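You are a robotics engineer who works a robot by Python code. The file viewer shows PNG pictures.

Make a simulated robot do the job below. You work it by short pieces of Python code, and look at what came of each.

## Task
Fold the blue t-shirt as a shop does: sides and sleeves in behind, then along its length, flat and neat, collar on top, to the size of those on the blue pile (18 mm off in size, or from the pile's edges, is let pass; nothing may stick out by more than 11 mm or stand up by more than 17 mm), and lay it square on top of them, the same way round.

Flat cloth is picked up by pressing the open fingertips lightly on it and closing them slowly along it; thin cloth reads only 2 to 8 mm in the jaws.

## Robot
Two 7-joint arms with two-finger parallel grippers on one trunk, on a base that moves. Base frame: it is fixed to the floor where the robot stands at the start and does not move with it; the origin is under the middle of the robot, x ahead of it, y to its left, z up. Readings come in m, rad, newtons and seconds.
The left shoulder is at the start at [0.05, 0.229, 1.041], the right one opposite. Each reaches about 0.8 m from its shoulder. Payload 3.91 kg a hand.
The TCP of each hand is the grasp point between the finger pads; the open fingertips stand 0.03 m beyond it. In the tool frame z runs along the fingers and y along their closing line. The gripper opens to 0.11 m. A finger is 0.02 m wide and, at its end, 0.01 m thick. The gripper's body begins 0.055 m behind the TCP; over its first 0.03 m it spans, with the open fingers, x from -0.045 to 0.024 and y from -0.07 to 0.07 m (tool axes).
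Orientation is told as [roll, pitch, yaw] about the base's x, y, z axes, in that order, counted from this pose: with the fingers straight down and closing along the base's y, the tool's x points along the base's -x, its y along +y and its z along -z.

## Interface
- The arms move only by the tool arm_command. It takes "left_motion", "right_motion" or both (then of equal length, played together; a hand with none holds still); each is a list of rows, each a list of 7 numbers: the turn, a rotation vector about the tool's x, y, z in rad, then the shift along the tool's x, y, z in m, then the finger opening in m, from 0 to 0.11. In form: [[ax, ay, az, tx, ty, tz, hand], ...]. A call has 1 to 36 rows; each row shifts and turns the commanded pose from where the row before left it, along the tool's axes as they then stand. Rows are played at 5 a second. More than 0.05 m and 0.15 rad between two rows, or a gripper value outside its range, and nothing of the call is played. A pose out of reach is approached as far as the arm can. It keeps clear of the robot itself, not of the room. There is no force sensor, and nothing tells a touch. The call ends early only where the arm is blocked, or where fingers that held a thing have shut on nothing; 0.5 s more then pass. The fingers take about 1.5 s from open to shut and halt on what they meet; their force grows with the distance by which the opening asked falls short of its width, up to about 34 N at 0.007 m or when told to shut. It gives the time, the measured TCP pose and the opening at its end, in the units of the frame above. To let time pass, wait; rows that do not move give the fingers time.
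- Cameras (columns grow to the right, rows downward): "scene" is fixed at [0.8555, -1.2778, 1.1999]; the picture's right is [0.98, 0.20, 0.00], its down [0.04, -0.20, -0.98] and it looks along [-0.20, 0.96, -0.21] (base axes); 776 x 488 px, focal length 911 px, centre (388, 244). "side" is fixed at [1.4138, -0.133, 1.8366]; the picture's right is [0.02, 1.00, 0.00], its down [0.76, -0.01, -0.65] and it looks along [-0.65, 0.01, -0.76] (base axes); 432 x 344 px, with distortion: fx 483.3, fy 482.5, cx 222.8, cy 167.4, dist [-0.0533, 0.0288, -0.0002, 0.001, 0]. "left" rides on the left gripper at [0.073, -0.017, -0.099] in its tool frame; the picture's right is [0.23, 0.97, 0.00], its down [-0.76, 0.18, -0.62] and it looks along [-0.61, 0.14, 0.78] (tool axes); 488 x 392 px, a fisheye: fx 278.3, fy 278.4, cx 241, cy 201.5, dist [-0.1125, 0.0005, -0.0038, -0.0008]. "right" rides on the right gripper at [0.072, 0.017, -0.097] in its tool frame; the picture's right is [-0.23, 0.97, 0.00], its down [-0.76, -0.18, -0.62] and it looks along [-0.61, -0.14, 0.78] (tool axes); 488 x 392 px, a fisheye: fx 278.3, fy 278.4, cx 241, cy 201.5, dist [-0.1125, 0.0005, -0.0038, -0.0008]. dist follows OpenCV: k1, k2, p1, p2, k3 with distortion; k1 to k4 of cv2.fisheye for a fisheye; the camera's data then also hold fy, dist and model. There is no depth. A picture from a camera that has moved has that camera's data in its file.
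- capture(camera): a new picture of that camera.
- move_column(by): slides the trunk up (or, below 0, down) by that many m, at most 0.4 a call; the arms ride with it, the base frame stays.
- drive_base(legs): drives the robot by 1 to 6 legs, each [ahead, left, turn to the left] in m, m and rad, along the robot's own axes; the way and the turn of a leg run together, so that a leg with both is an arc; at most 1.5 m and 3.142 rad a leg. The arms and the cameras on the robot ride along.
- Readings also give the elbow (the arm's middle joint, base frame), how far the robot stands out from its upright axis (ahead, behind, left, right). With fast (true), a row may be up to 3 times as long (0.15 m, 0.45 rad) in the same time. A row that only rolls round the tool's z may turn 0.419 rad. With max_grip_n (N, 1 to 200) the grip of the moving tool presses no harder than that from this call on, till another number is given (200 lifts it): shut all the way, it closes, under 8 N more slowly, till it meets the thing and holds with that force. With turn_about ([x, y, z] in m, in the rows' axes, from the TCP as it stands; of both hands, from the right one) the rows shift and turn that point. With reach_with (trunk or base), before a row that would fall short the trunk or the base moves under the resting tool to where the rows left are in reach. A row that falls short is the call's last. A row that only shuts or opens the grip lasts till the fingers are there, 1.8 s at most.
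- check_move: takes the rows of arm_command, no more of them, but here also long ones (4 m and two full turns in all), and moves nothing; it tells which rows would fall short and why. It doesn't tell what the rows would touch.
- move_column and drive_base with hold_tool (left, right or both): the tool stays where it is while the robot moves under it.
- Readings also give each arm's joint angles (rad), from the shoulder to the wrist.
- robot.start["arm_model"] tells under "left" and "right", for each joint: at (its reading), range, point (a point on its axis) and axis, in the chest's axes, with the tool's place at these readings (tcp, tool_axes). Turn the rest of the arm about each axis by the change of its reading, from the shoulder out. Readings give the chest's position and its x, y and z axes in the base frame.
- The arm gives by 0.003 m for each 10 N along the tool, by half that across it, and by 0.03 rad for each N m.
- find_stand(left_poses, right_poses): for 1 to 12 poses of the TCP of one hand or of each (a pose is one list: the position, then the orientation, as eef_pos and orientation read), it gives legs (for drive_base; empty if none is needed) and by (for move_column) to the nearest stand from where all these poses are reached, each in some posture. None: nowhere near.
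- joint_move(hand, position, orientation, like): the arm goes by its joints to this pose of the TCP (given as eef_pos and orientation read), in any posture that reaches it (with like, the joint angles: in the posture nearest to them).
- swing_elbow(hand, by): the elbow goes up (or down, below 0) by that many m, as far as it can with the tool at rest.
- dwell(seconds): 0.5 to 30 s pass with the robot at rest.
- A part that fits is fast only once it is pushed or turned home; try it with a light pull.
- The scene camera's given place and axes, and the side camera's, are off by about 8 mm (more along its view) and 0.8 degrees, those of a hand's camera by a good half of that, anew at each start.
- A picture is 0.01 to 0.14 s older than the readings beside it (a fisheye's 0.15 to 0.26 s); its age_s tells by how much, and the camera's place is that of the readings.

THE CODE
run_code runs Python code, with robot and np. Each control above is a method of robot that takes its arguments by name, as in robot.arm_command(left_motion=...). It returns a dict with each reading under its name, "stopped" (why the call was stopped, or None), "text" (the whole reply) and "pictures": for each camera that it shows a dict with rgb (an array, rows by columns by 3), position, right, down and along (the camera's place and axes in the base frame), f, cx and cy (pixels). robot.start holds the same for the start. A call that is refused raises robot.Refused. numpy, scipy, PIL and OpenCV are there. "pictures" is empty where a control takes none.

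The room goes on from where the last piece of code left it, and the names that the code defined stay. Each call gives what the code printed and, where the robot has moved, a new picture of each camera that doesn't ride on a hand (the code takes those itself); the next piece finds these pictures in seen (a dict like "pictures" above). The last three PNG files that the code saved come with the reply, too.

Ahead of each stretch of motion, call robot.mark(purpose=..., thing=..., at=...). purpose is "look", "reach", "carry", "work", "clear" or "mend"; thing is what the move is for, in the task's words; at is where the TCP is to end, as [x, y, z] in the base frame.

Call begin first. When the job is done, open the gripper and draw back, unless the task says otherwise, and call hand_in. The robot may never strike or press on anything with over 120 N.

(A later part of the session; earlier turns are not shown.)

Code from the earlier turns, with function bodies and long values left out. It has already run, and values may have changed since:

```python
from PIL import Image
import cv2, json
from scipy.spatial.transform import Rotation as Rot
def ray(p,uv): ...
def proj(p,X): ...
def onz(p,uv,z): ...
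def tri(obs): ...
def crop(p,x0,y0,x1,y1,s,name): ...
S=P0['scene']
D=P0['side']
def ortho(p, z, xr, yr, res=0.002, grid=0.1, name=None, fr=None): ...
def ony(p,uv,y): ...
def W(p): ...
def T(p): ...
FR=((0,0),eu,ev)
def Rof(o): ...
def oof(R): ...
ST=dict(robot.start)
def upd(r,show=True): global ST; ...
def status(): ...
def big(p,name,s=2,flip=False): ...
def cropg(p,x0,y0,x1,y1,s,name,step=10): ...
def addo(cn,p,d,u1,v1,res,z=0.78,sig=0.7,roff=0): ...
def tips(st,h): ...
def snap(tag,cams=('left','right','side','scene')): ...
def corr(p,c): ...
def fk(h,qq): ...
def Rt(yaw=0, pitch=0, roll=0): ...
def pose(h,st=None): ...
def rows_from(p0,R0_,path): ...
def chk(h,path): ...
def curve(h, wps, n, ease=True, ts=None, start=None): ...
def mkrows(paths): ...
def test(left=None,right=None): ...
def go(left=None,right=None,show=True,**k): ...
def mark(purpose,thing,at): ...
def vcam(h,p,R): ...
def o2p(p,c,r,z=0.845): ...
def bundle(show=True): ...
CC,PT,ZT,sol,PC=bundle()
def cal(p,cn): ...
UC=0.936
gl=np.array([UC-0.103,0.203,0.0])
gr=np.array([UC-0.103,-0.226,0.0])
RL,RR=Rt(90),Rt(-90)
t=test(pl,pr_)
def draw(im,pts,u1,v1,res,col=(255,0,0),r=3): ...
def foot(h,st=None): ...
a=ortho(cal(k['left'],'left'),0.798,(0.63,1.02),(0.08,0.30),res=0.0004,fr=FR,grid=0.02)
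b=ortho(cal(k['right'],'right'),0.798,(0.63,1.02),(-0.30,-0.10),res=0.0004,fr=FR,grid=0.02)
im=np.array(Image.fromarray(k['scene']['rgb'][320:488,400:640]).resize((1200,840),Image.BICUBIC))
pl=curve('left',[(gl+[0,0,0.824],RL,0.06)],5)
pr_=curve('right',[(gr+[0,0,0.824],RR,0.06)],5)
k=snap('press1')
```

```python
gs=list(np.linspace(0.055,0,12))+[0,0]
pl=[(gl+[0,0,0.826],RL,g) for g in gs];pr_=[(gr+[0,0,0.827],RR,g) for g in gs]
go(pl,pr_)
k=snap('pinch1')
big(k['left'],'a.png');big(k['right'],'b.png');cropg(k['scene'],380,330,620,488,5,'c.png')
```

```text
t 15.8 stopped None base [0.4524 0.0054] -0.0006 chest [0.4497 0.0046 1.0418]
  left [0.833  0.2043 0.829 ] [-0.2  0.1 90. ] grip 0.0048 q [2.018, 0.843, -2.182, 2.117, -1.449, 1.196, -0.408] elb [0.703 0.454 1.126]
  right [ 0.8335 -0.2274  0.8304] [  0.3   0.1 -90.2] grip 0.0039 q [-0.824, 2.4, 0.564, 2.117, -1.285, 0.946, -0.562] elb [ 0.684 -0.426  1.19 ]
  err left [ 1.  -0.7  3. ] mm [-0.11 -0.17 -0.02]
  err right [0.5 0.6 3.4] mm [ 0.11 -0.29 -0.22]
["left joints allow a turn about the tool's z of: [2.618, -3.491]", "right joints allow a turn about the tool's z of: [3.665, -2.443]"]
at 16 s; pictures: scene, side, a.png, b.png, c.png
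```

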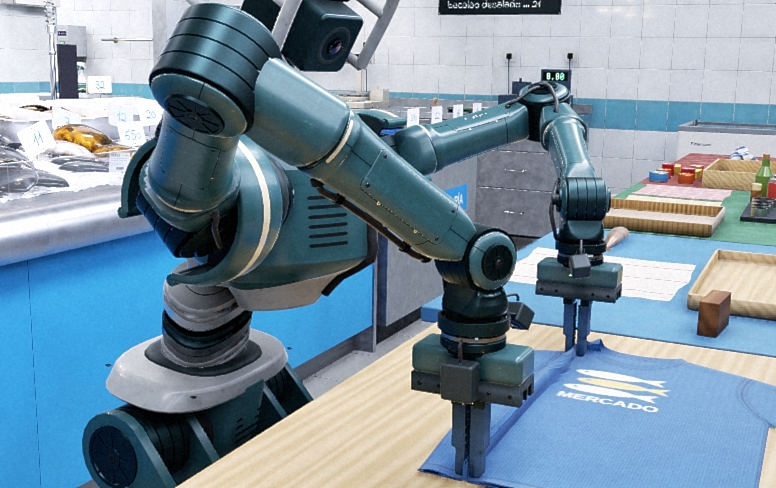

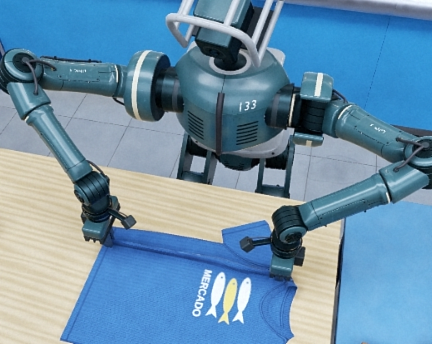

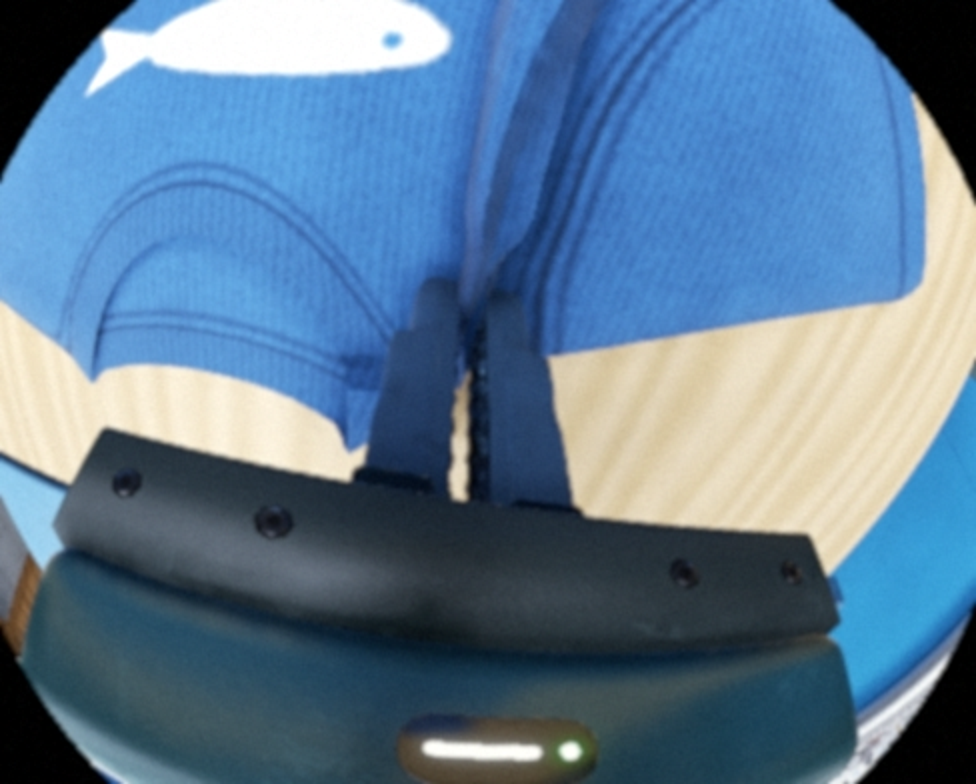

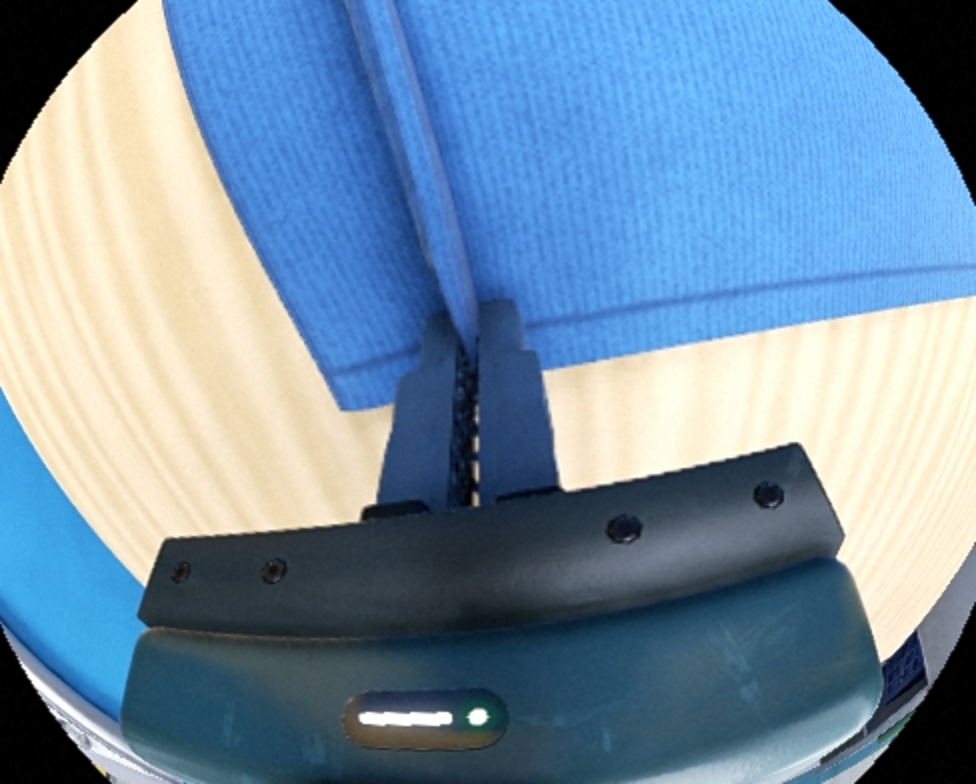

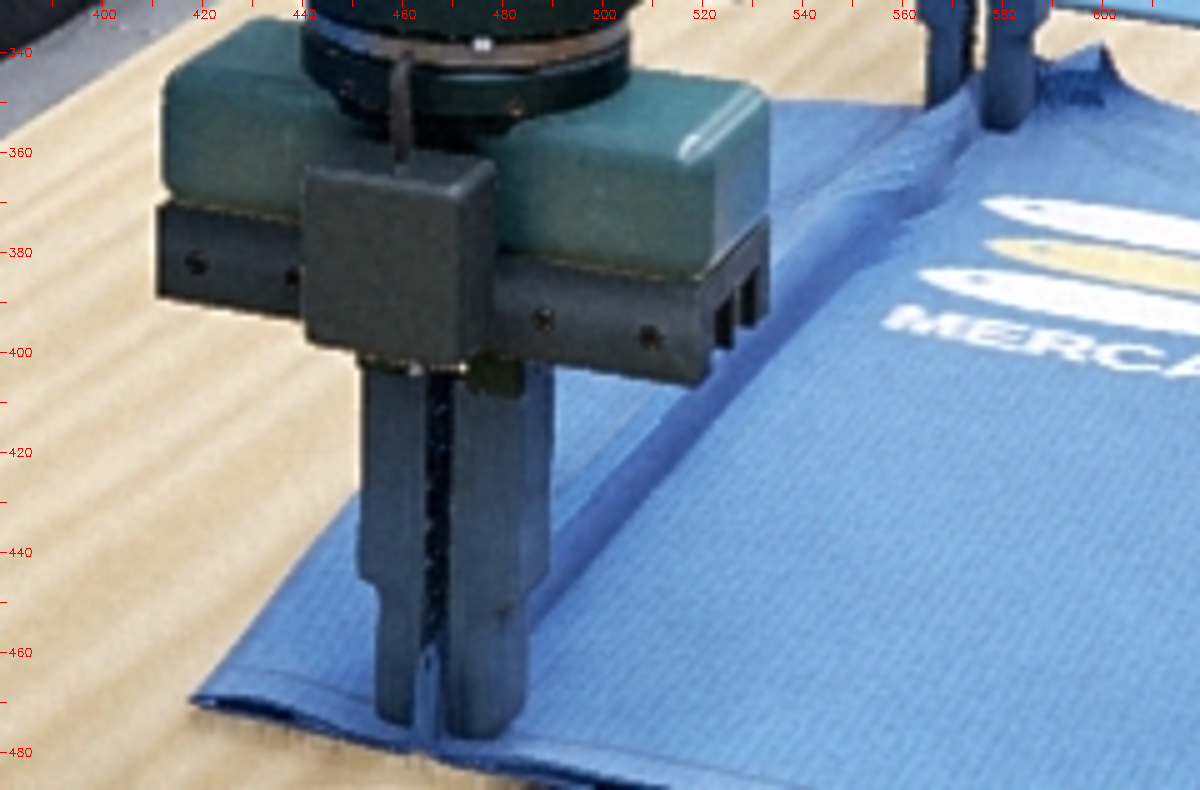

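```python
ZC=0.798   # table top as the fingertips tell it
def tipw(h,u,v,ht,R,g=0.0):
    return (np.array([u,v,ZC+ht])-R@[0,0,0.03],R,g)
vl,vr=0.206,-0.229
pl=curve('left',[tipw('left',0.845,vl,0.035,RL),tipw('left',0.91,vl,0.11,RL),tipw('left',0.985,vl,0.172,RL)],12)
pr_=curve('right',[tipw('right',0.846,vr,0.036,RR),tipw('right',0.911,vr,0.111,RR),tipw('right',0.986,vr,0.173,RR)],12)
t=test(pl,pr_);print(t)
if t.startswith('every'):
    mark('work','the blue t-shirt, fold the near side in behind',pr_[-1][0])
    go(pl,pr_)
    k=snap('lift1')
    a=k['left']['rgb'];b=k['right']['rgb'];Image.fromarray(np.hstack([a,b])).resize((1464,588),Image.BICUBIC).save('a.png')
    cropg(k['scene'],450,230,776,488,3,'b.png');cropg(k['side'],40,170,340,344,4,'c.png')
```

```text
every row is in reach
t 18.7 stopped None base [0.4524 0.0054] -0.0006 chest [0.4503 0.0042 1.0406]
  left [0.9852 0.2067 1.0002] [-0.1  0.2 90.1] grip 0.0048 q [2.108, 0.555, -1.972, 1.314, -1.11, 1.592, -0.894] elb [0.741 0.381 1.174]
  right [ 0.9864 -0.2289  1.0013] [  0.1   0.1 -90.1] grip 0.0039 q [-0.967, 2.56, 1.047, 1.306, -1.051, 1.555, -0.983] elb [ 0.727 -0.381  1.185]
  err left [0.2 0.7 0.2] mm [-0.23 -0.11  0.09]
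  err right [0.4 0.1 0.3] mm [ 0.11 -0.11 -0.11]
["left joints allow a turn about the tool's z of: [2.094, -4.014]", "right joints allow a turn about the tool's z of: [3.84, -2.094]"]
at 20 s; pictures: scene, side, a.png, b.png, c.png
```

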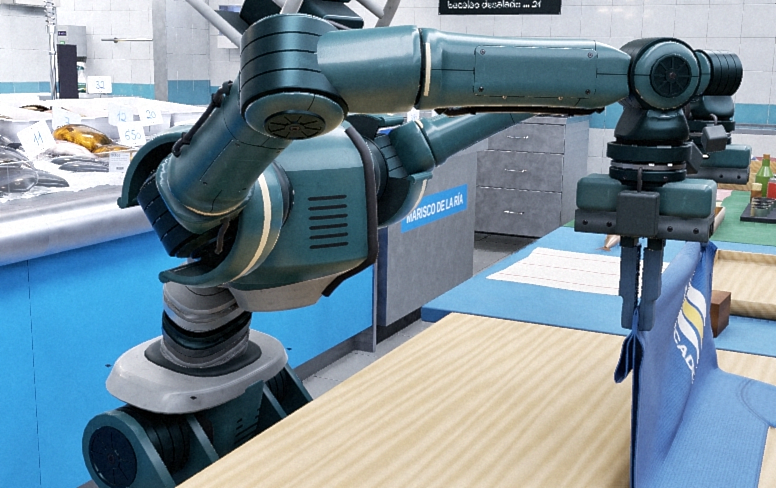

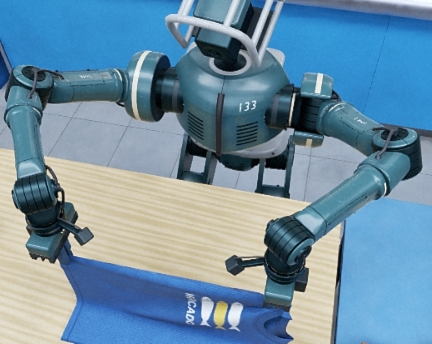

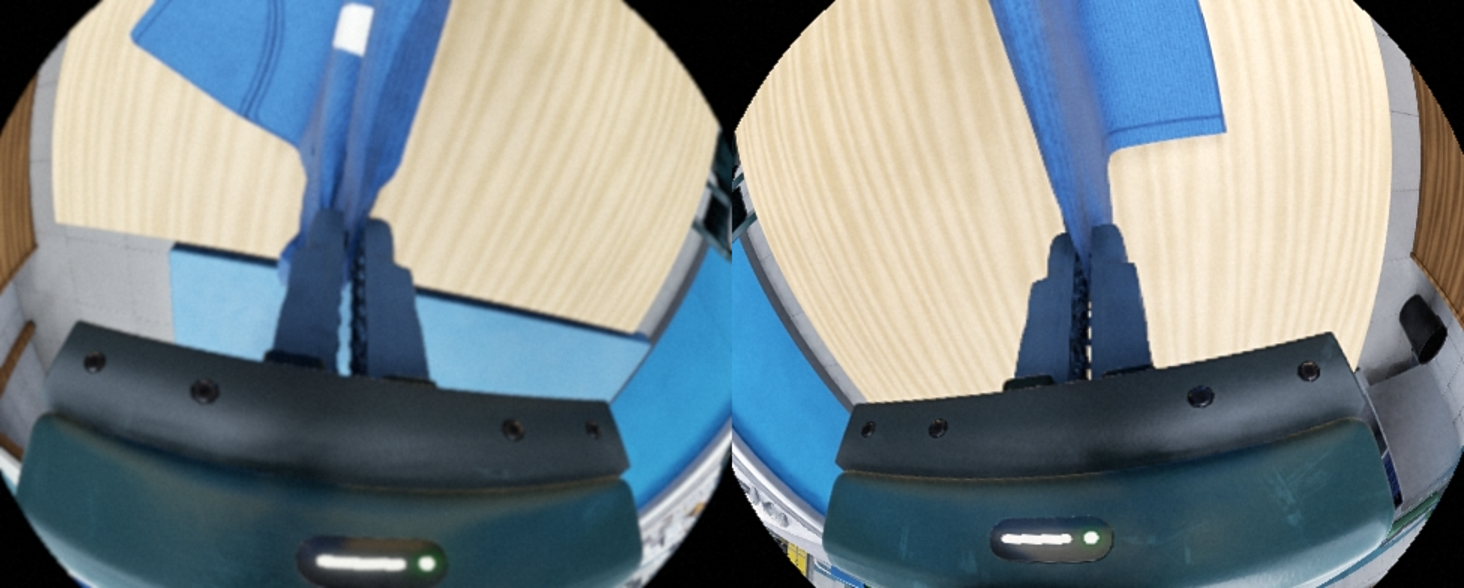

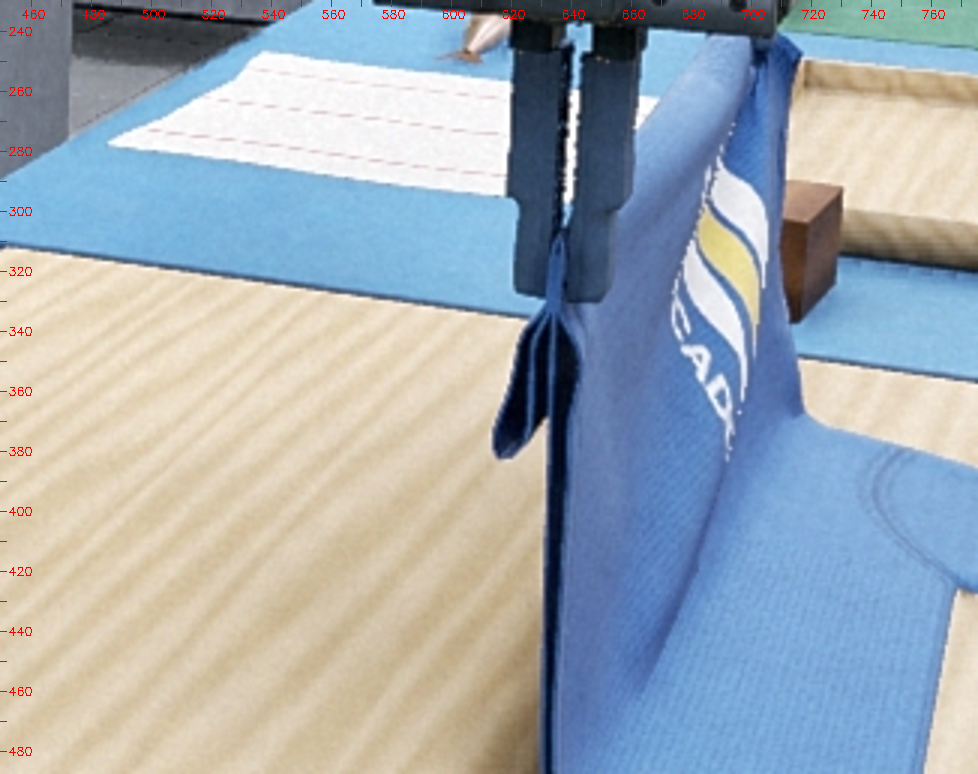

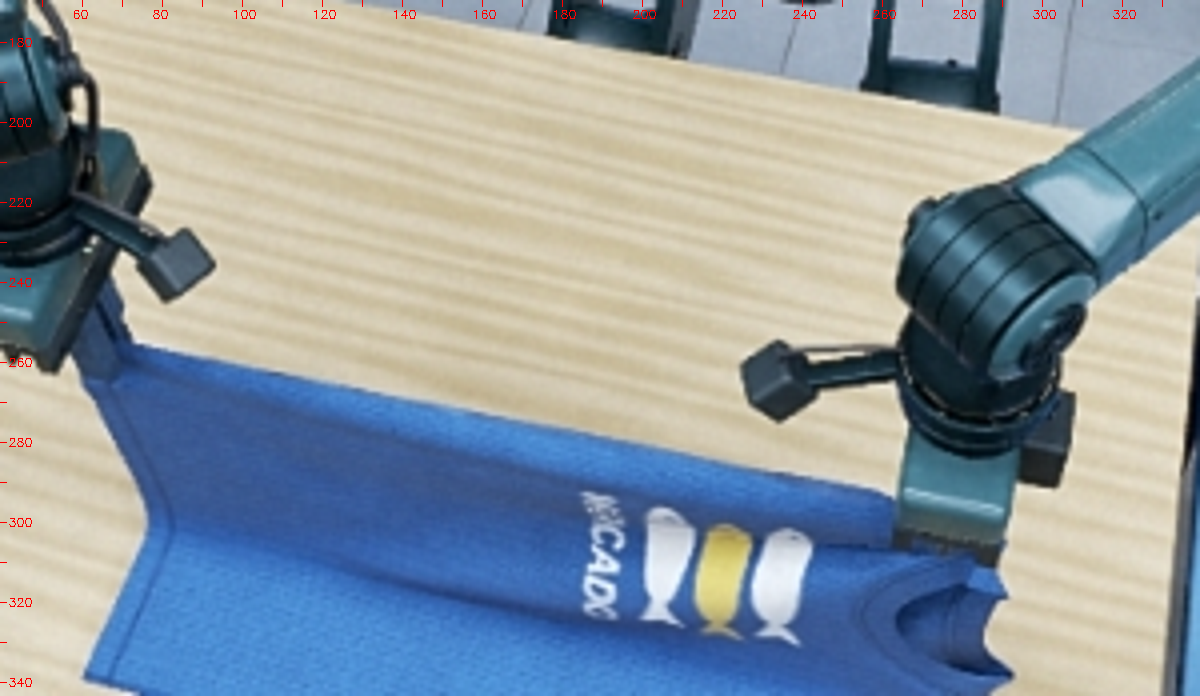

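```python
def onu(p,uv,u):
    d=T(ray(p,uv));o=T(p['position']);t=(u-o[0])/d[:,0];return o+d*t[:,None]
sd=cal(k['side'],'side');sc=cal(k['scene'],'scene')
def orthov(p,u,vr_,zr,res=0.0006,grid=0.02):
    vs=np.arange(vr_[0],vr_[1],res);zs=np.arange(zr[1],zr[0],-res);ZZ,VV=np.meshgrid(zs,vs,indexing='ij')
    uv=proj(p,W(np.stack([np.full_like(ZZ,u),VV,ZZ],-1))).astype(np.float32)
    im=cv2.remap(p['rgb'],uv[...,0],uv[...,1],cv2.INTER_CUBIC);ov=im.copy()
    for z in np.arange(np.ceil(zr[0]/grid)*grid,zr[1],grid):
        r=int((zr[1]-z)/res);cv2.line(ov,(0,r),(im.shape[1],r),(255,0,0),1);cv2.putText(ov,'%.2f'%z,(2,r-2),0,0.4,(255,0,0),1)
    for v in np.arange(np.ceil(vr_[0]/0.05)*0.05,vr_[1],0.05):
        c=int((v-vr_[0])/res);cv2.line(ov,(c,0),(c,im.shape[0]),(255,0,0),1);cv2.putText(ov,'%.2f'%v,(c+2,12),0,0.4,(255,0,0),1)
    return cv2.addWeighted(im,0.6,ov,0.4,0)
Image.fromarray(orthov(sd,0.99,(-0.3,0.3),(0.76,1.06))).save('a.png')
for nm,a,b in [('yellow tail',(699,350),(219.5,327)),('C',(677,335),(191,306)),('D',(691,366),(191,317))]:
    X,e=tri([(sc,a),(sd,b)]);print(nm,T(X).round(3),e)
big(k['left'],'b.png');big(k['right'],'c.png')
```

```text
yellow tail [1.011 0.098 0.859] [array([0.4, 0.2]), array([ 0.1, -0.3])]
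C [0.993 0.033 0.893] [array([0.9, 0.5]), array([ 0.1, -0.5])]
D [1.007 0.034 0.86 ] [array([-2.5, -1.4]), array([-0.4,  1.5])]
at 20 s; pictures: a.png, b.png, c.png
```

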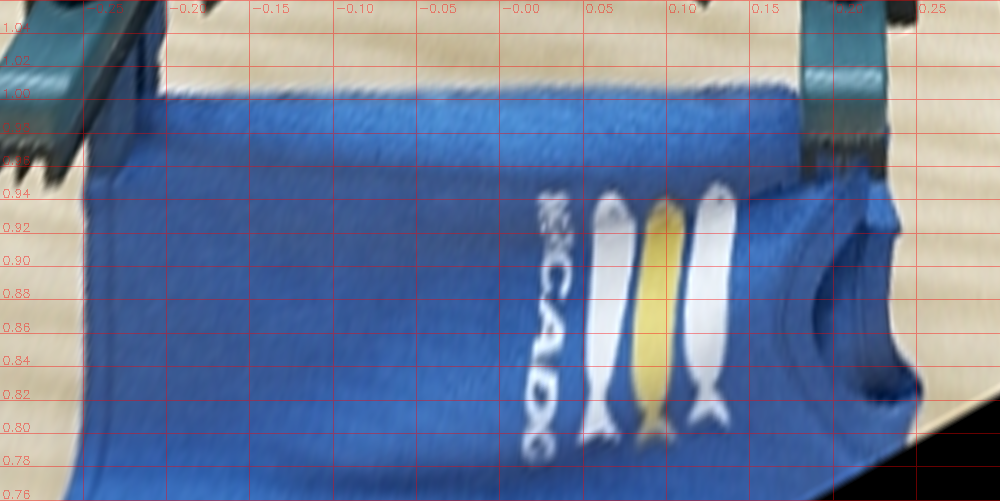

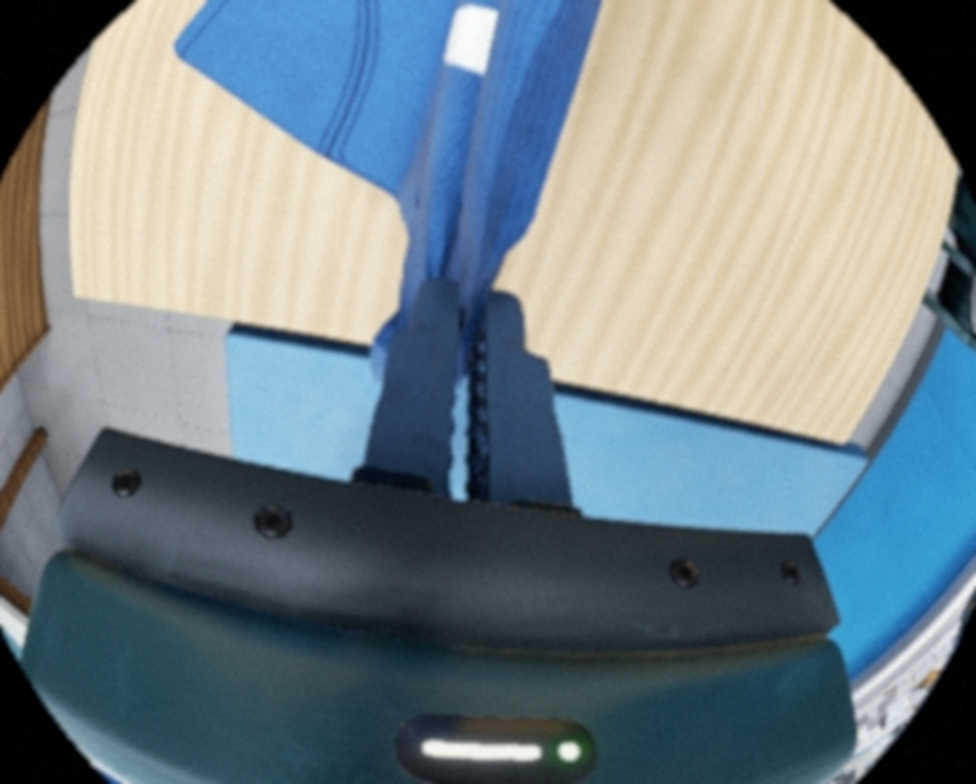

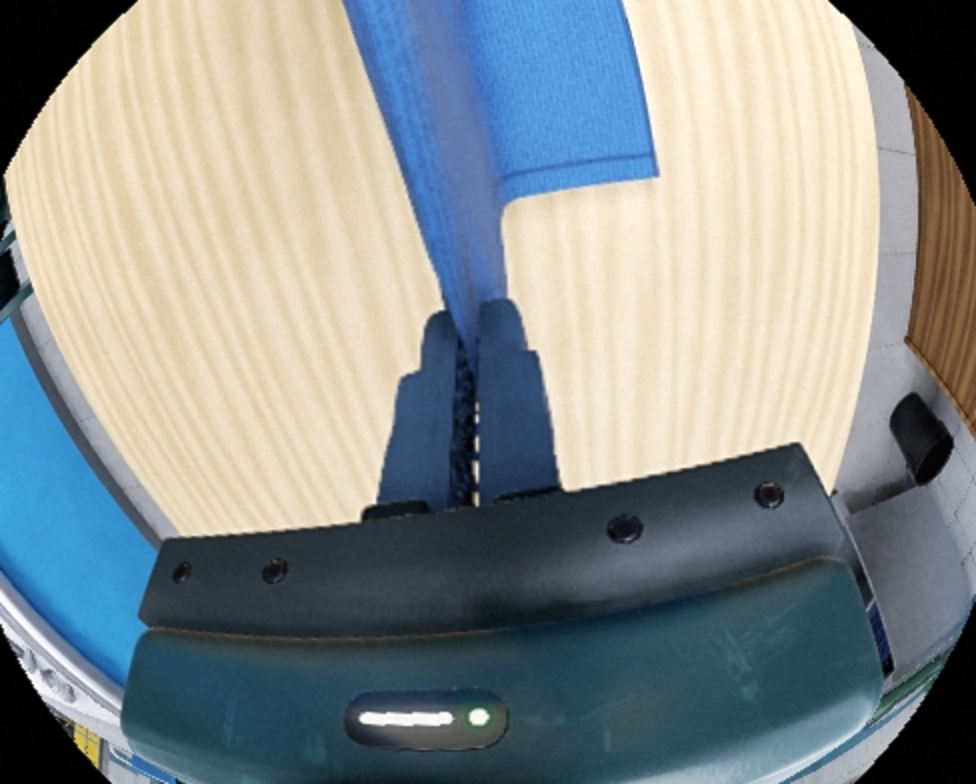

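```python
def lean(R,d): return Rot.from_euler('y',-d,degrees=True).as_matrix()@R
way=[(0.955,0.145,2),(0.865,0.056,14),(0.83,0.026,20),(0.803,0.011,22)]
pl=curve('left',[tipw('left',u,vl,h_,lean(RL,a)) for u,h_,a in way],18)
pr_=curve('right',[tipw('right',u+0.001,vr,h_+0.001,lean(RR,a)) for u,h_,a in way],18)
t=test(pl,pr_);print(t)
def views(k,box=(380,300,776,488),sb=(20,150,340,344)):
    a=k['left']['rgb'];b=k['right']['rgb'];Image.fromarray(np.hstack([a,b])).resize((1464,588),Image.BICUBIC).save('a.png')
    cropg(k['scene'],*box,3,'b.png');cropg(k['side'],*sb,4,'c.png')
if t.startswith('every'):
    mark('work','the blue t-shirt, fold the near side in behind',pr_[-1][0])
    go(pl,pr_)
    k=snap('lay1');views(k)
```

```text
left hand would fall short: row 18 (row 18: joint 4 at its end (1 is at the shoulder); short by 0.004 m and 0.0 rad; the last pose is in reach with the trunk moved by 0.05 m; with reach_with the robot looks for a place from which the rows are in reach)
right hand would fall short: row 18 (row 18: joint 4 at its end (1 is at the shoulder); short by 0.004 m and 0.0 rad; the last pose is in reach with the trunk moved by 0.05 m; with reach_with the robot looks for a place from which the rows are in reach)
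at 20 s; pictures: scene, side
```

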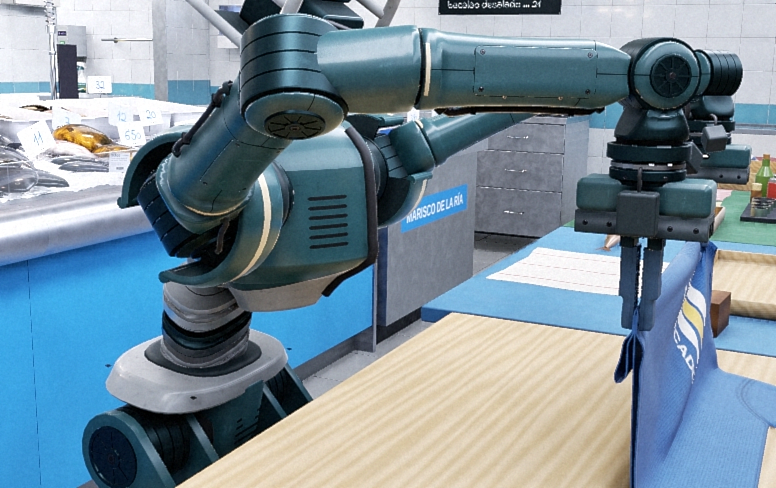

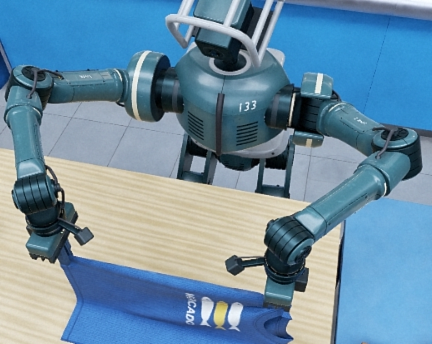

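```python
way=[(0.955,0.145,2),(0.868,0.056,11),(0.833,0.026,15),(0.805,0.011,16)]
pl=curve('left',[tipw('left',u,vl,h_,lean(RL,a)) for u,h_,a in way],18)
pr_=curve('right',[tipw('right',u+0.001,vr,h_+0.001,lean(RR,a)) for u,h_,a in way],18)
t=test(pl,pr_);print(t)
if t.startswith('every'):
    mark('work','the blue t-shirt, fold the near side in behind',pr_[-1][0])
    go(pl,pr_)
    k=snap('lay1');views(k)
```

```text
every row is in reach
t 23.8 stopped None base [0.4524 0.0054] -0.0006 chest [0.4504 0.0044 1.0417]
  left [0.7966 0.2062 0.8381] [-16.    0.   89.9] grip 0.0048 q [2.044, 0.984, -2.175, 2.445, -1.852, 1.208, -0.091] elb [0.671 0.482 1.116]
  right [ 0.7981 -0.2292  0.8389] [ 16.1   0.2 -90. ] grip 0.0039 q [-0.852, 2.117, 0.684, 2.443, -1.824, 1.075, -0.19] elb [ 0.639 -0.484  1.143]
  err left [-0.1  0.2  0.3] mm [ 0.    0.01 -0.08]
  err right [ 0.3 -0.2  0.1] mm [ 0.23 -0.1   0.01]
["left joints allow a turn about the tool's z of: [2.967, -3.142]", "right joints allow a turn about the tool's z of: [3.142, -2.967]"]
at 24 s; pictures: scene, side, a.png, b.png, c.png
```

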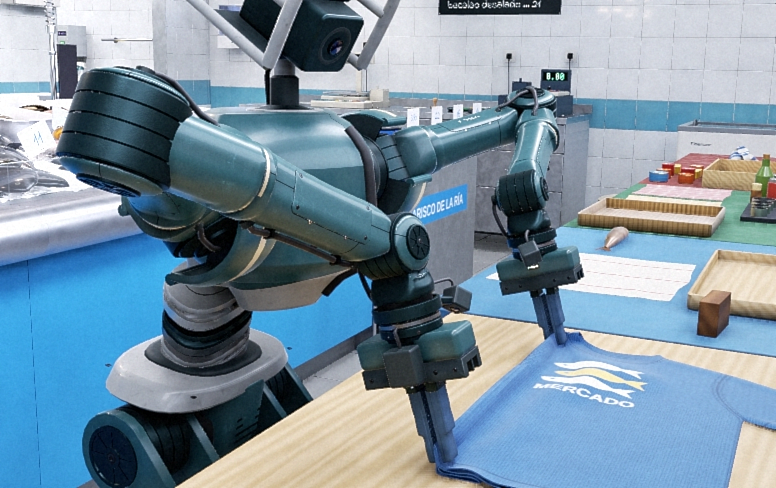

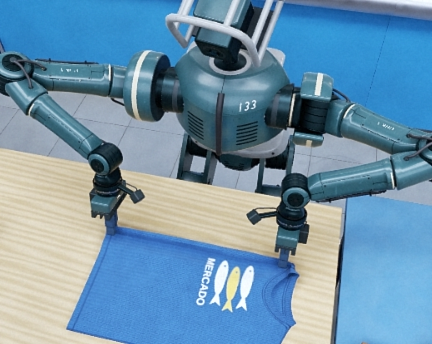

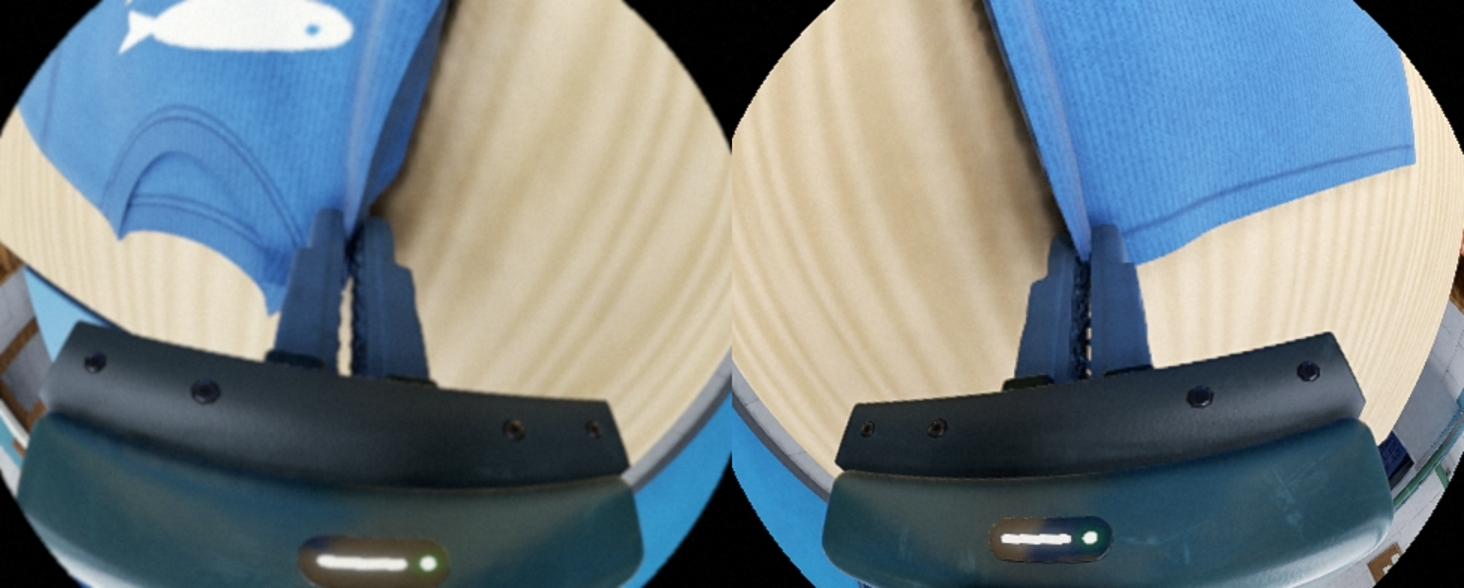

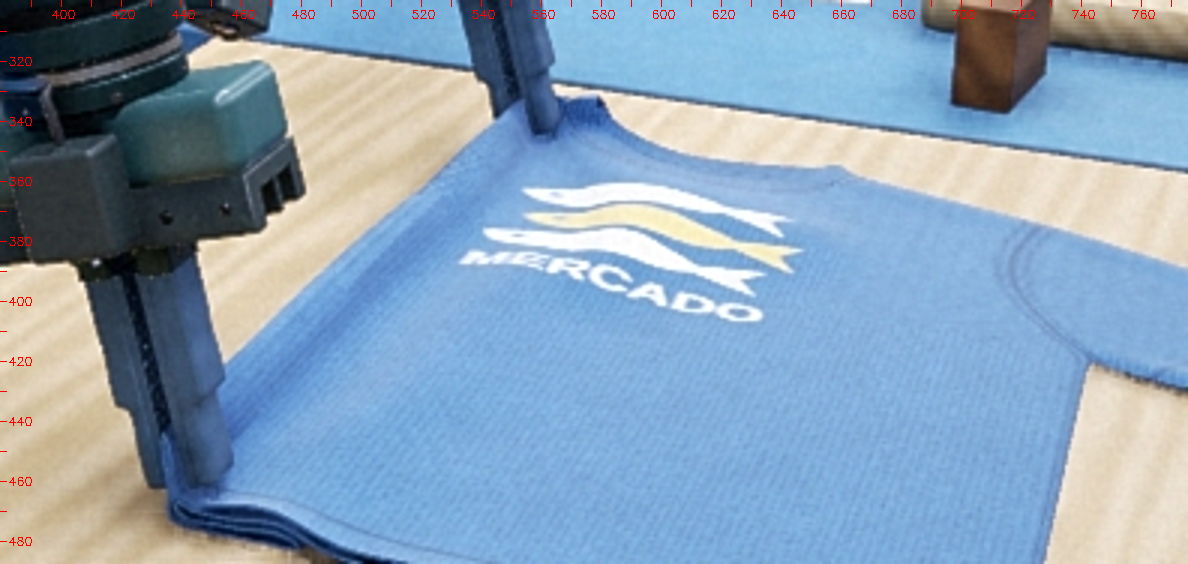

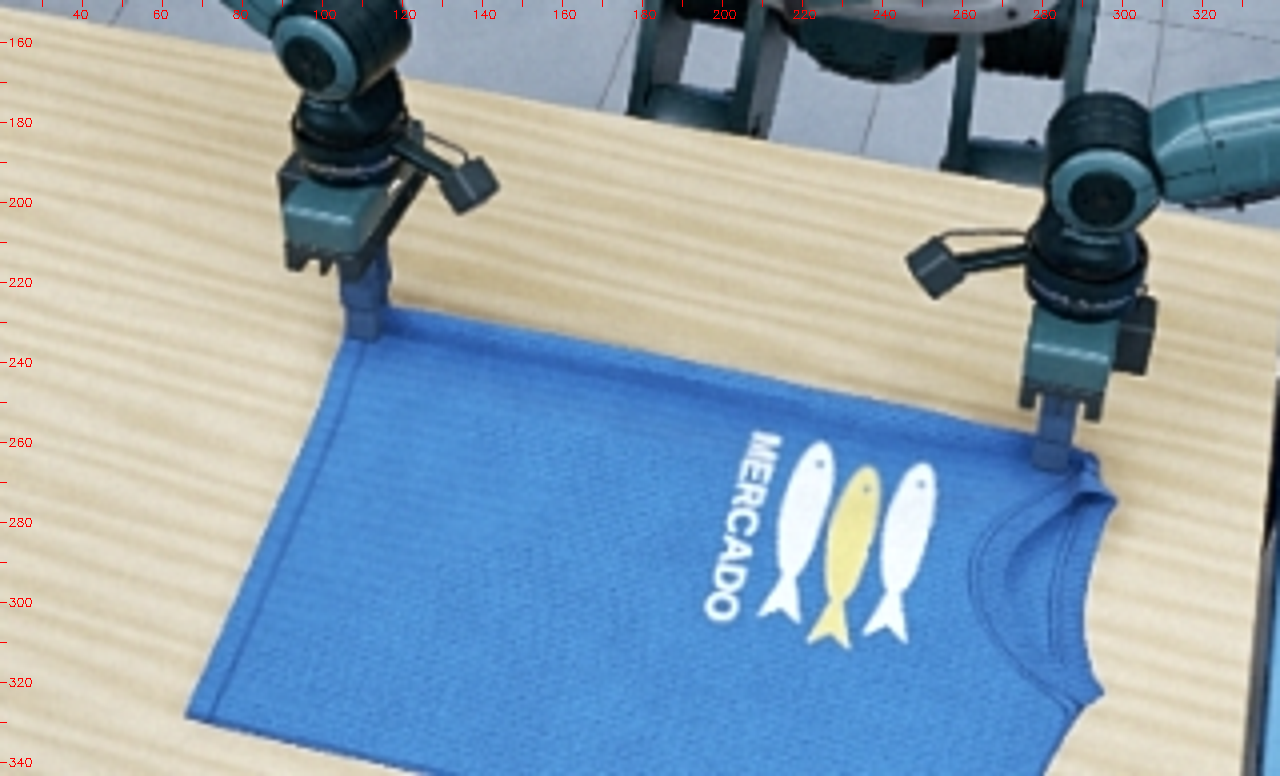

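```python
from scipy.ndimage import gaussian_filter, uniform_filter
def avgcap(c,n=4):
    ps=[robot.capture(camera=c)['pictures'][c] for i in range(n)];p=dict(ps[0]);p['rgb']=np.mean([x['rgb'].astype(float) for x in ps],0).round().astype(np.uint8);return p
def sweep(p1,p2,ur,vr_,zs,win=(5,31),res=0.001):
    sc_=[]
    for z in zs:
        a=ortho(p1,z,ur,vr_,res=res,fr=FR,grid=0)[...,0].astype(float);b=ortho(p2,z,ur,vr_,res=res,fr=FR,grid=0)[...,0].astype(float)
        f=lambda x:uniform_filter(x,win)
        c=(f(a*b)-f(a)*f(b))/np.sqrt((f(a*a)-f(a)**2+30)*(f(b*b)-f(b)**2+30));sc_.append(c)
    sc_=np.array(sc_);return zs[sc_.argmax(0)],sc_.max(0)
sd=cal(avgcap('side'),'side');sc=cal(avgcap('scene'),'scene')
zs=np.arange(0.795,0.83,0.0005)
Z,C=sweep(sd,sc,(0.79,0.97),(0.0,0.17),zs)
for v in(0.035,0.067,0.099,0.13):
    j=int((0.17-v)/0.001);print(v,[(round(0.97-i*0.001,3),round((Z[i,j]-ZT)*1000)) for i in range(175,0,-10) if C[i,j]>0.7])
Z0,C0=sweep(cal(D,'side'),cal(S,'scene'),(0.86,1.02),(0.0,0.17),zs)
print('flat',[(round((Z0[i,70]-ZT)*1000)) for i in range(150,0,-10) if C0[i,70]>0.7])
cropg(sc,500,325,700,425,6,'a.png');cropg(sc,420,440,540,488,10,'b.png')
ortho(sd,0.805,(0.74,1.12),(-0.28,0.30),res=0.0005,fr=FR,grid=0.02,name='c.png')
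```

```text
0.035 [(0.795, 26), (0.825, 8), (0.835, 9), (0.845, 20), (0.855, 21), (0.865, 12), (0.875, 32), (0.895, 6), (0.905, 7), (0.915, 5), (0.925, 32), (0.935, 4), (0.945, 4), (0.955, 26)]
0.067 [(0.795, 25), (0.825, 9), (0.835, 9), (0.845, 9), (0.855, 29), (0.865, 30), (0.875, 24), (0.885, 26), (0.895, 26), (0.905, 9), (0.915, 35), (0.925, 6), (0.935, 32), (0.945, 31)]
0.099 [(0.795, 25), (0.835, 8), (0.845, 8), (0.855, 9), (0.865, 3), (0.875, 5), (0.885, 16), (0.895, 27), (0.905, 25), (0.915, 25), (0.925, 10), (0.935, 9), (0.945, 7)]
0.13 [(0.795, 25), (0.805, 35), (0.825, 8), (0.835, 8), (0.845, 9), (0.865, 5), (0.875, 16), (0.885, 17), (0.895, 16), (0.905, 15), (0.915, 14), (0.925, 13), (0.935, 11)]
flat [4, 4, 14, 14, 14, 14, 4, 4, 4, 4, 4, 4]
at 24 s; pictures: a.png, b.png, c.png
```

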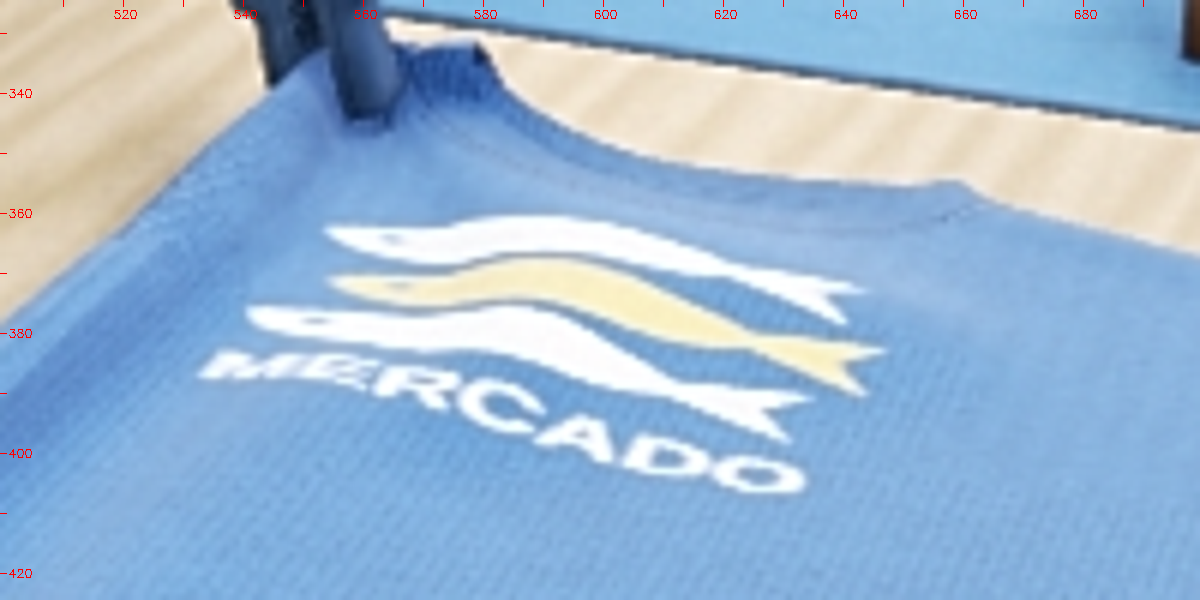

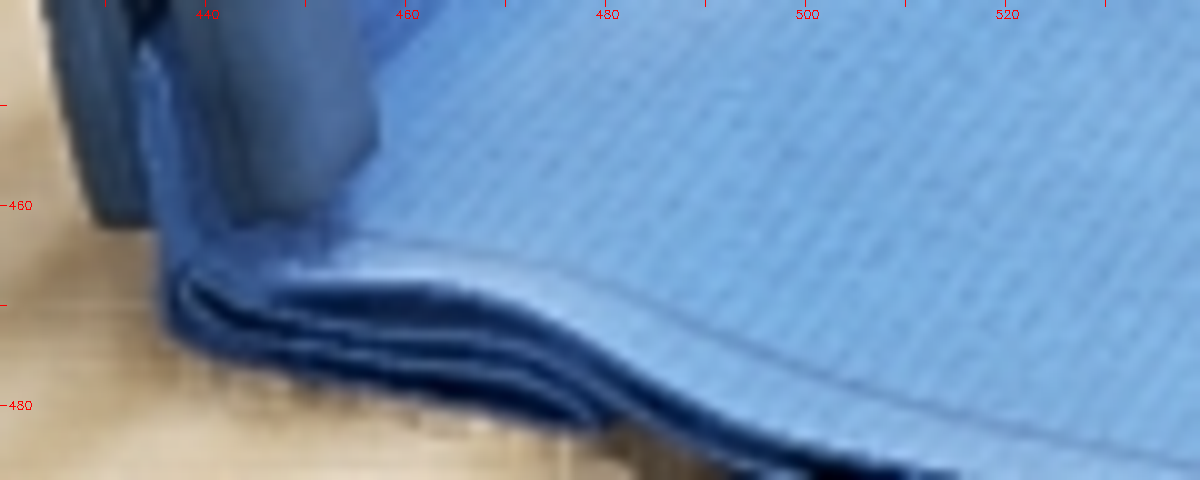

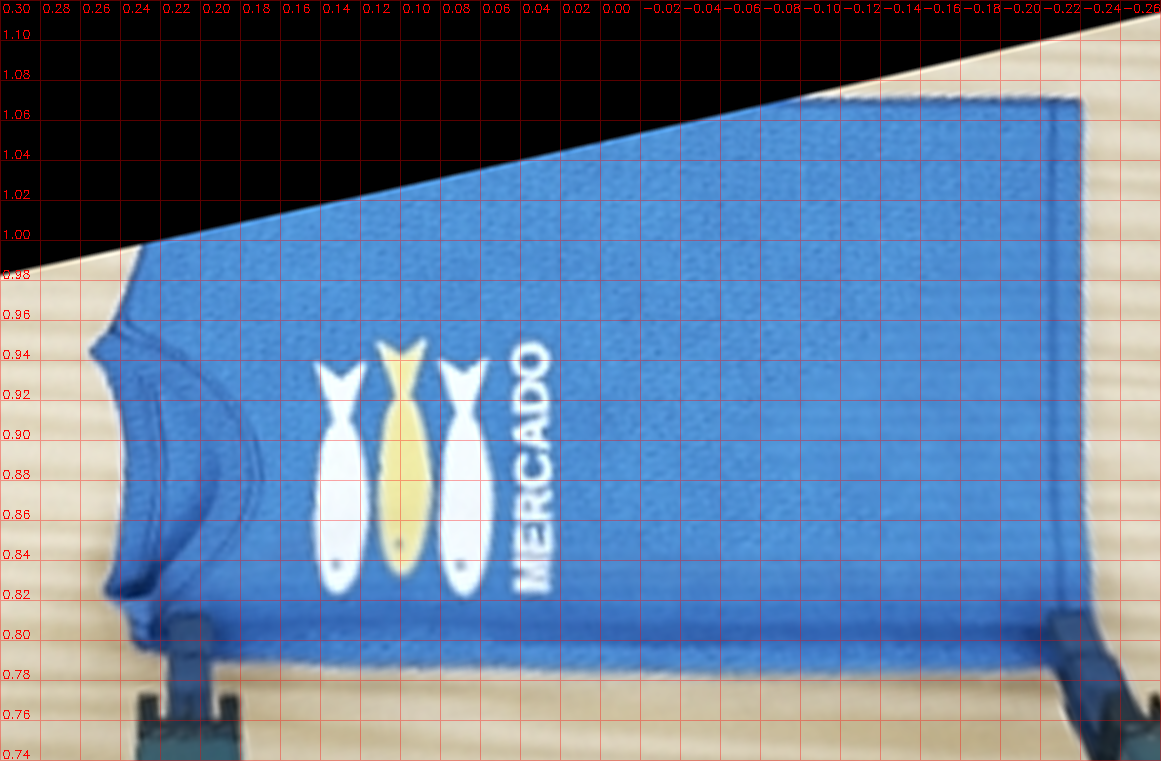

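```python
way=[(0.802,0.014,16,0.02),(0.795,0.021,14,0.04),(0.785,0.045,9,0.05),(0.80,0.08,3,0.06)]
ts=[0,0.2,0.42,0.72,1]
pl=curve('left',[tipw('left',u,vl,h_,lean(RL,a),g) for u,h_,a,g in way],12,ease=False,ts=ts)
pr_=curve('right',[tipw('right',u+0.001,vr,h_+0.001,lean(RR,a),g) for u,h_,a,g in way],12,ease=False,ts=ts)
t=test(pl,pr_);print(t)
if t.startswith('every'):
    mark('clear','the blue t-shirt, near fold',pr_[-1][0])
    go(pl,pr_)
    k=snap('rel1');views(k)
    ortho(cal(k['side'],'side'),0.803,(0.74,1.12),(-0.28,0.30),res=0.0005,fr=FR,grid=0.02,name='c.png')
```

```text
every row is in reach
t 26.8 stopped None base [0.4524 0.0054] -0.0006 chest [0.4505 0.0045 1.0419]
  left [0.7988 0.2064 0.9086] [-2.9  0.1 90. ] grip 0.0598 q [2.185, 0.956, -2.046, 2.265, -1.325, 1.374, -0.361] elb [0.665 0.477 1.146]
  right [ 0.8    -0.229   0.9093] [  2.9   0.1 -90. ] grip 0.0598 q [-0.707, 2.169, 0.801, 2.264, -1.267, 1.267, -0.501] elb [ 0.631 -0.473  1.175]
  err left [0.3 0.4 0.6] mm [-0.11  0.08 -0.02]
  err right [ 0.6 -0.   0.3] mm [0.11 0.08 0.01]
["left joints allow a turn about the tool's z of: [2.618, -3.491]", "right joints allow a turn about the tool's z of: [3.665, -2.443]"]
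at 27 s; pictures: scene, side, a.png, b.png, c.png
```

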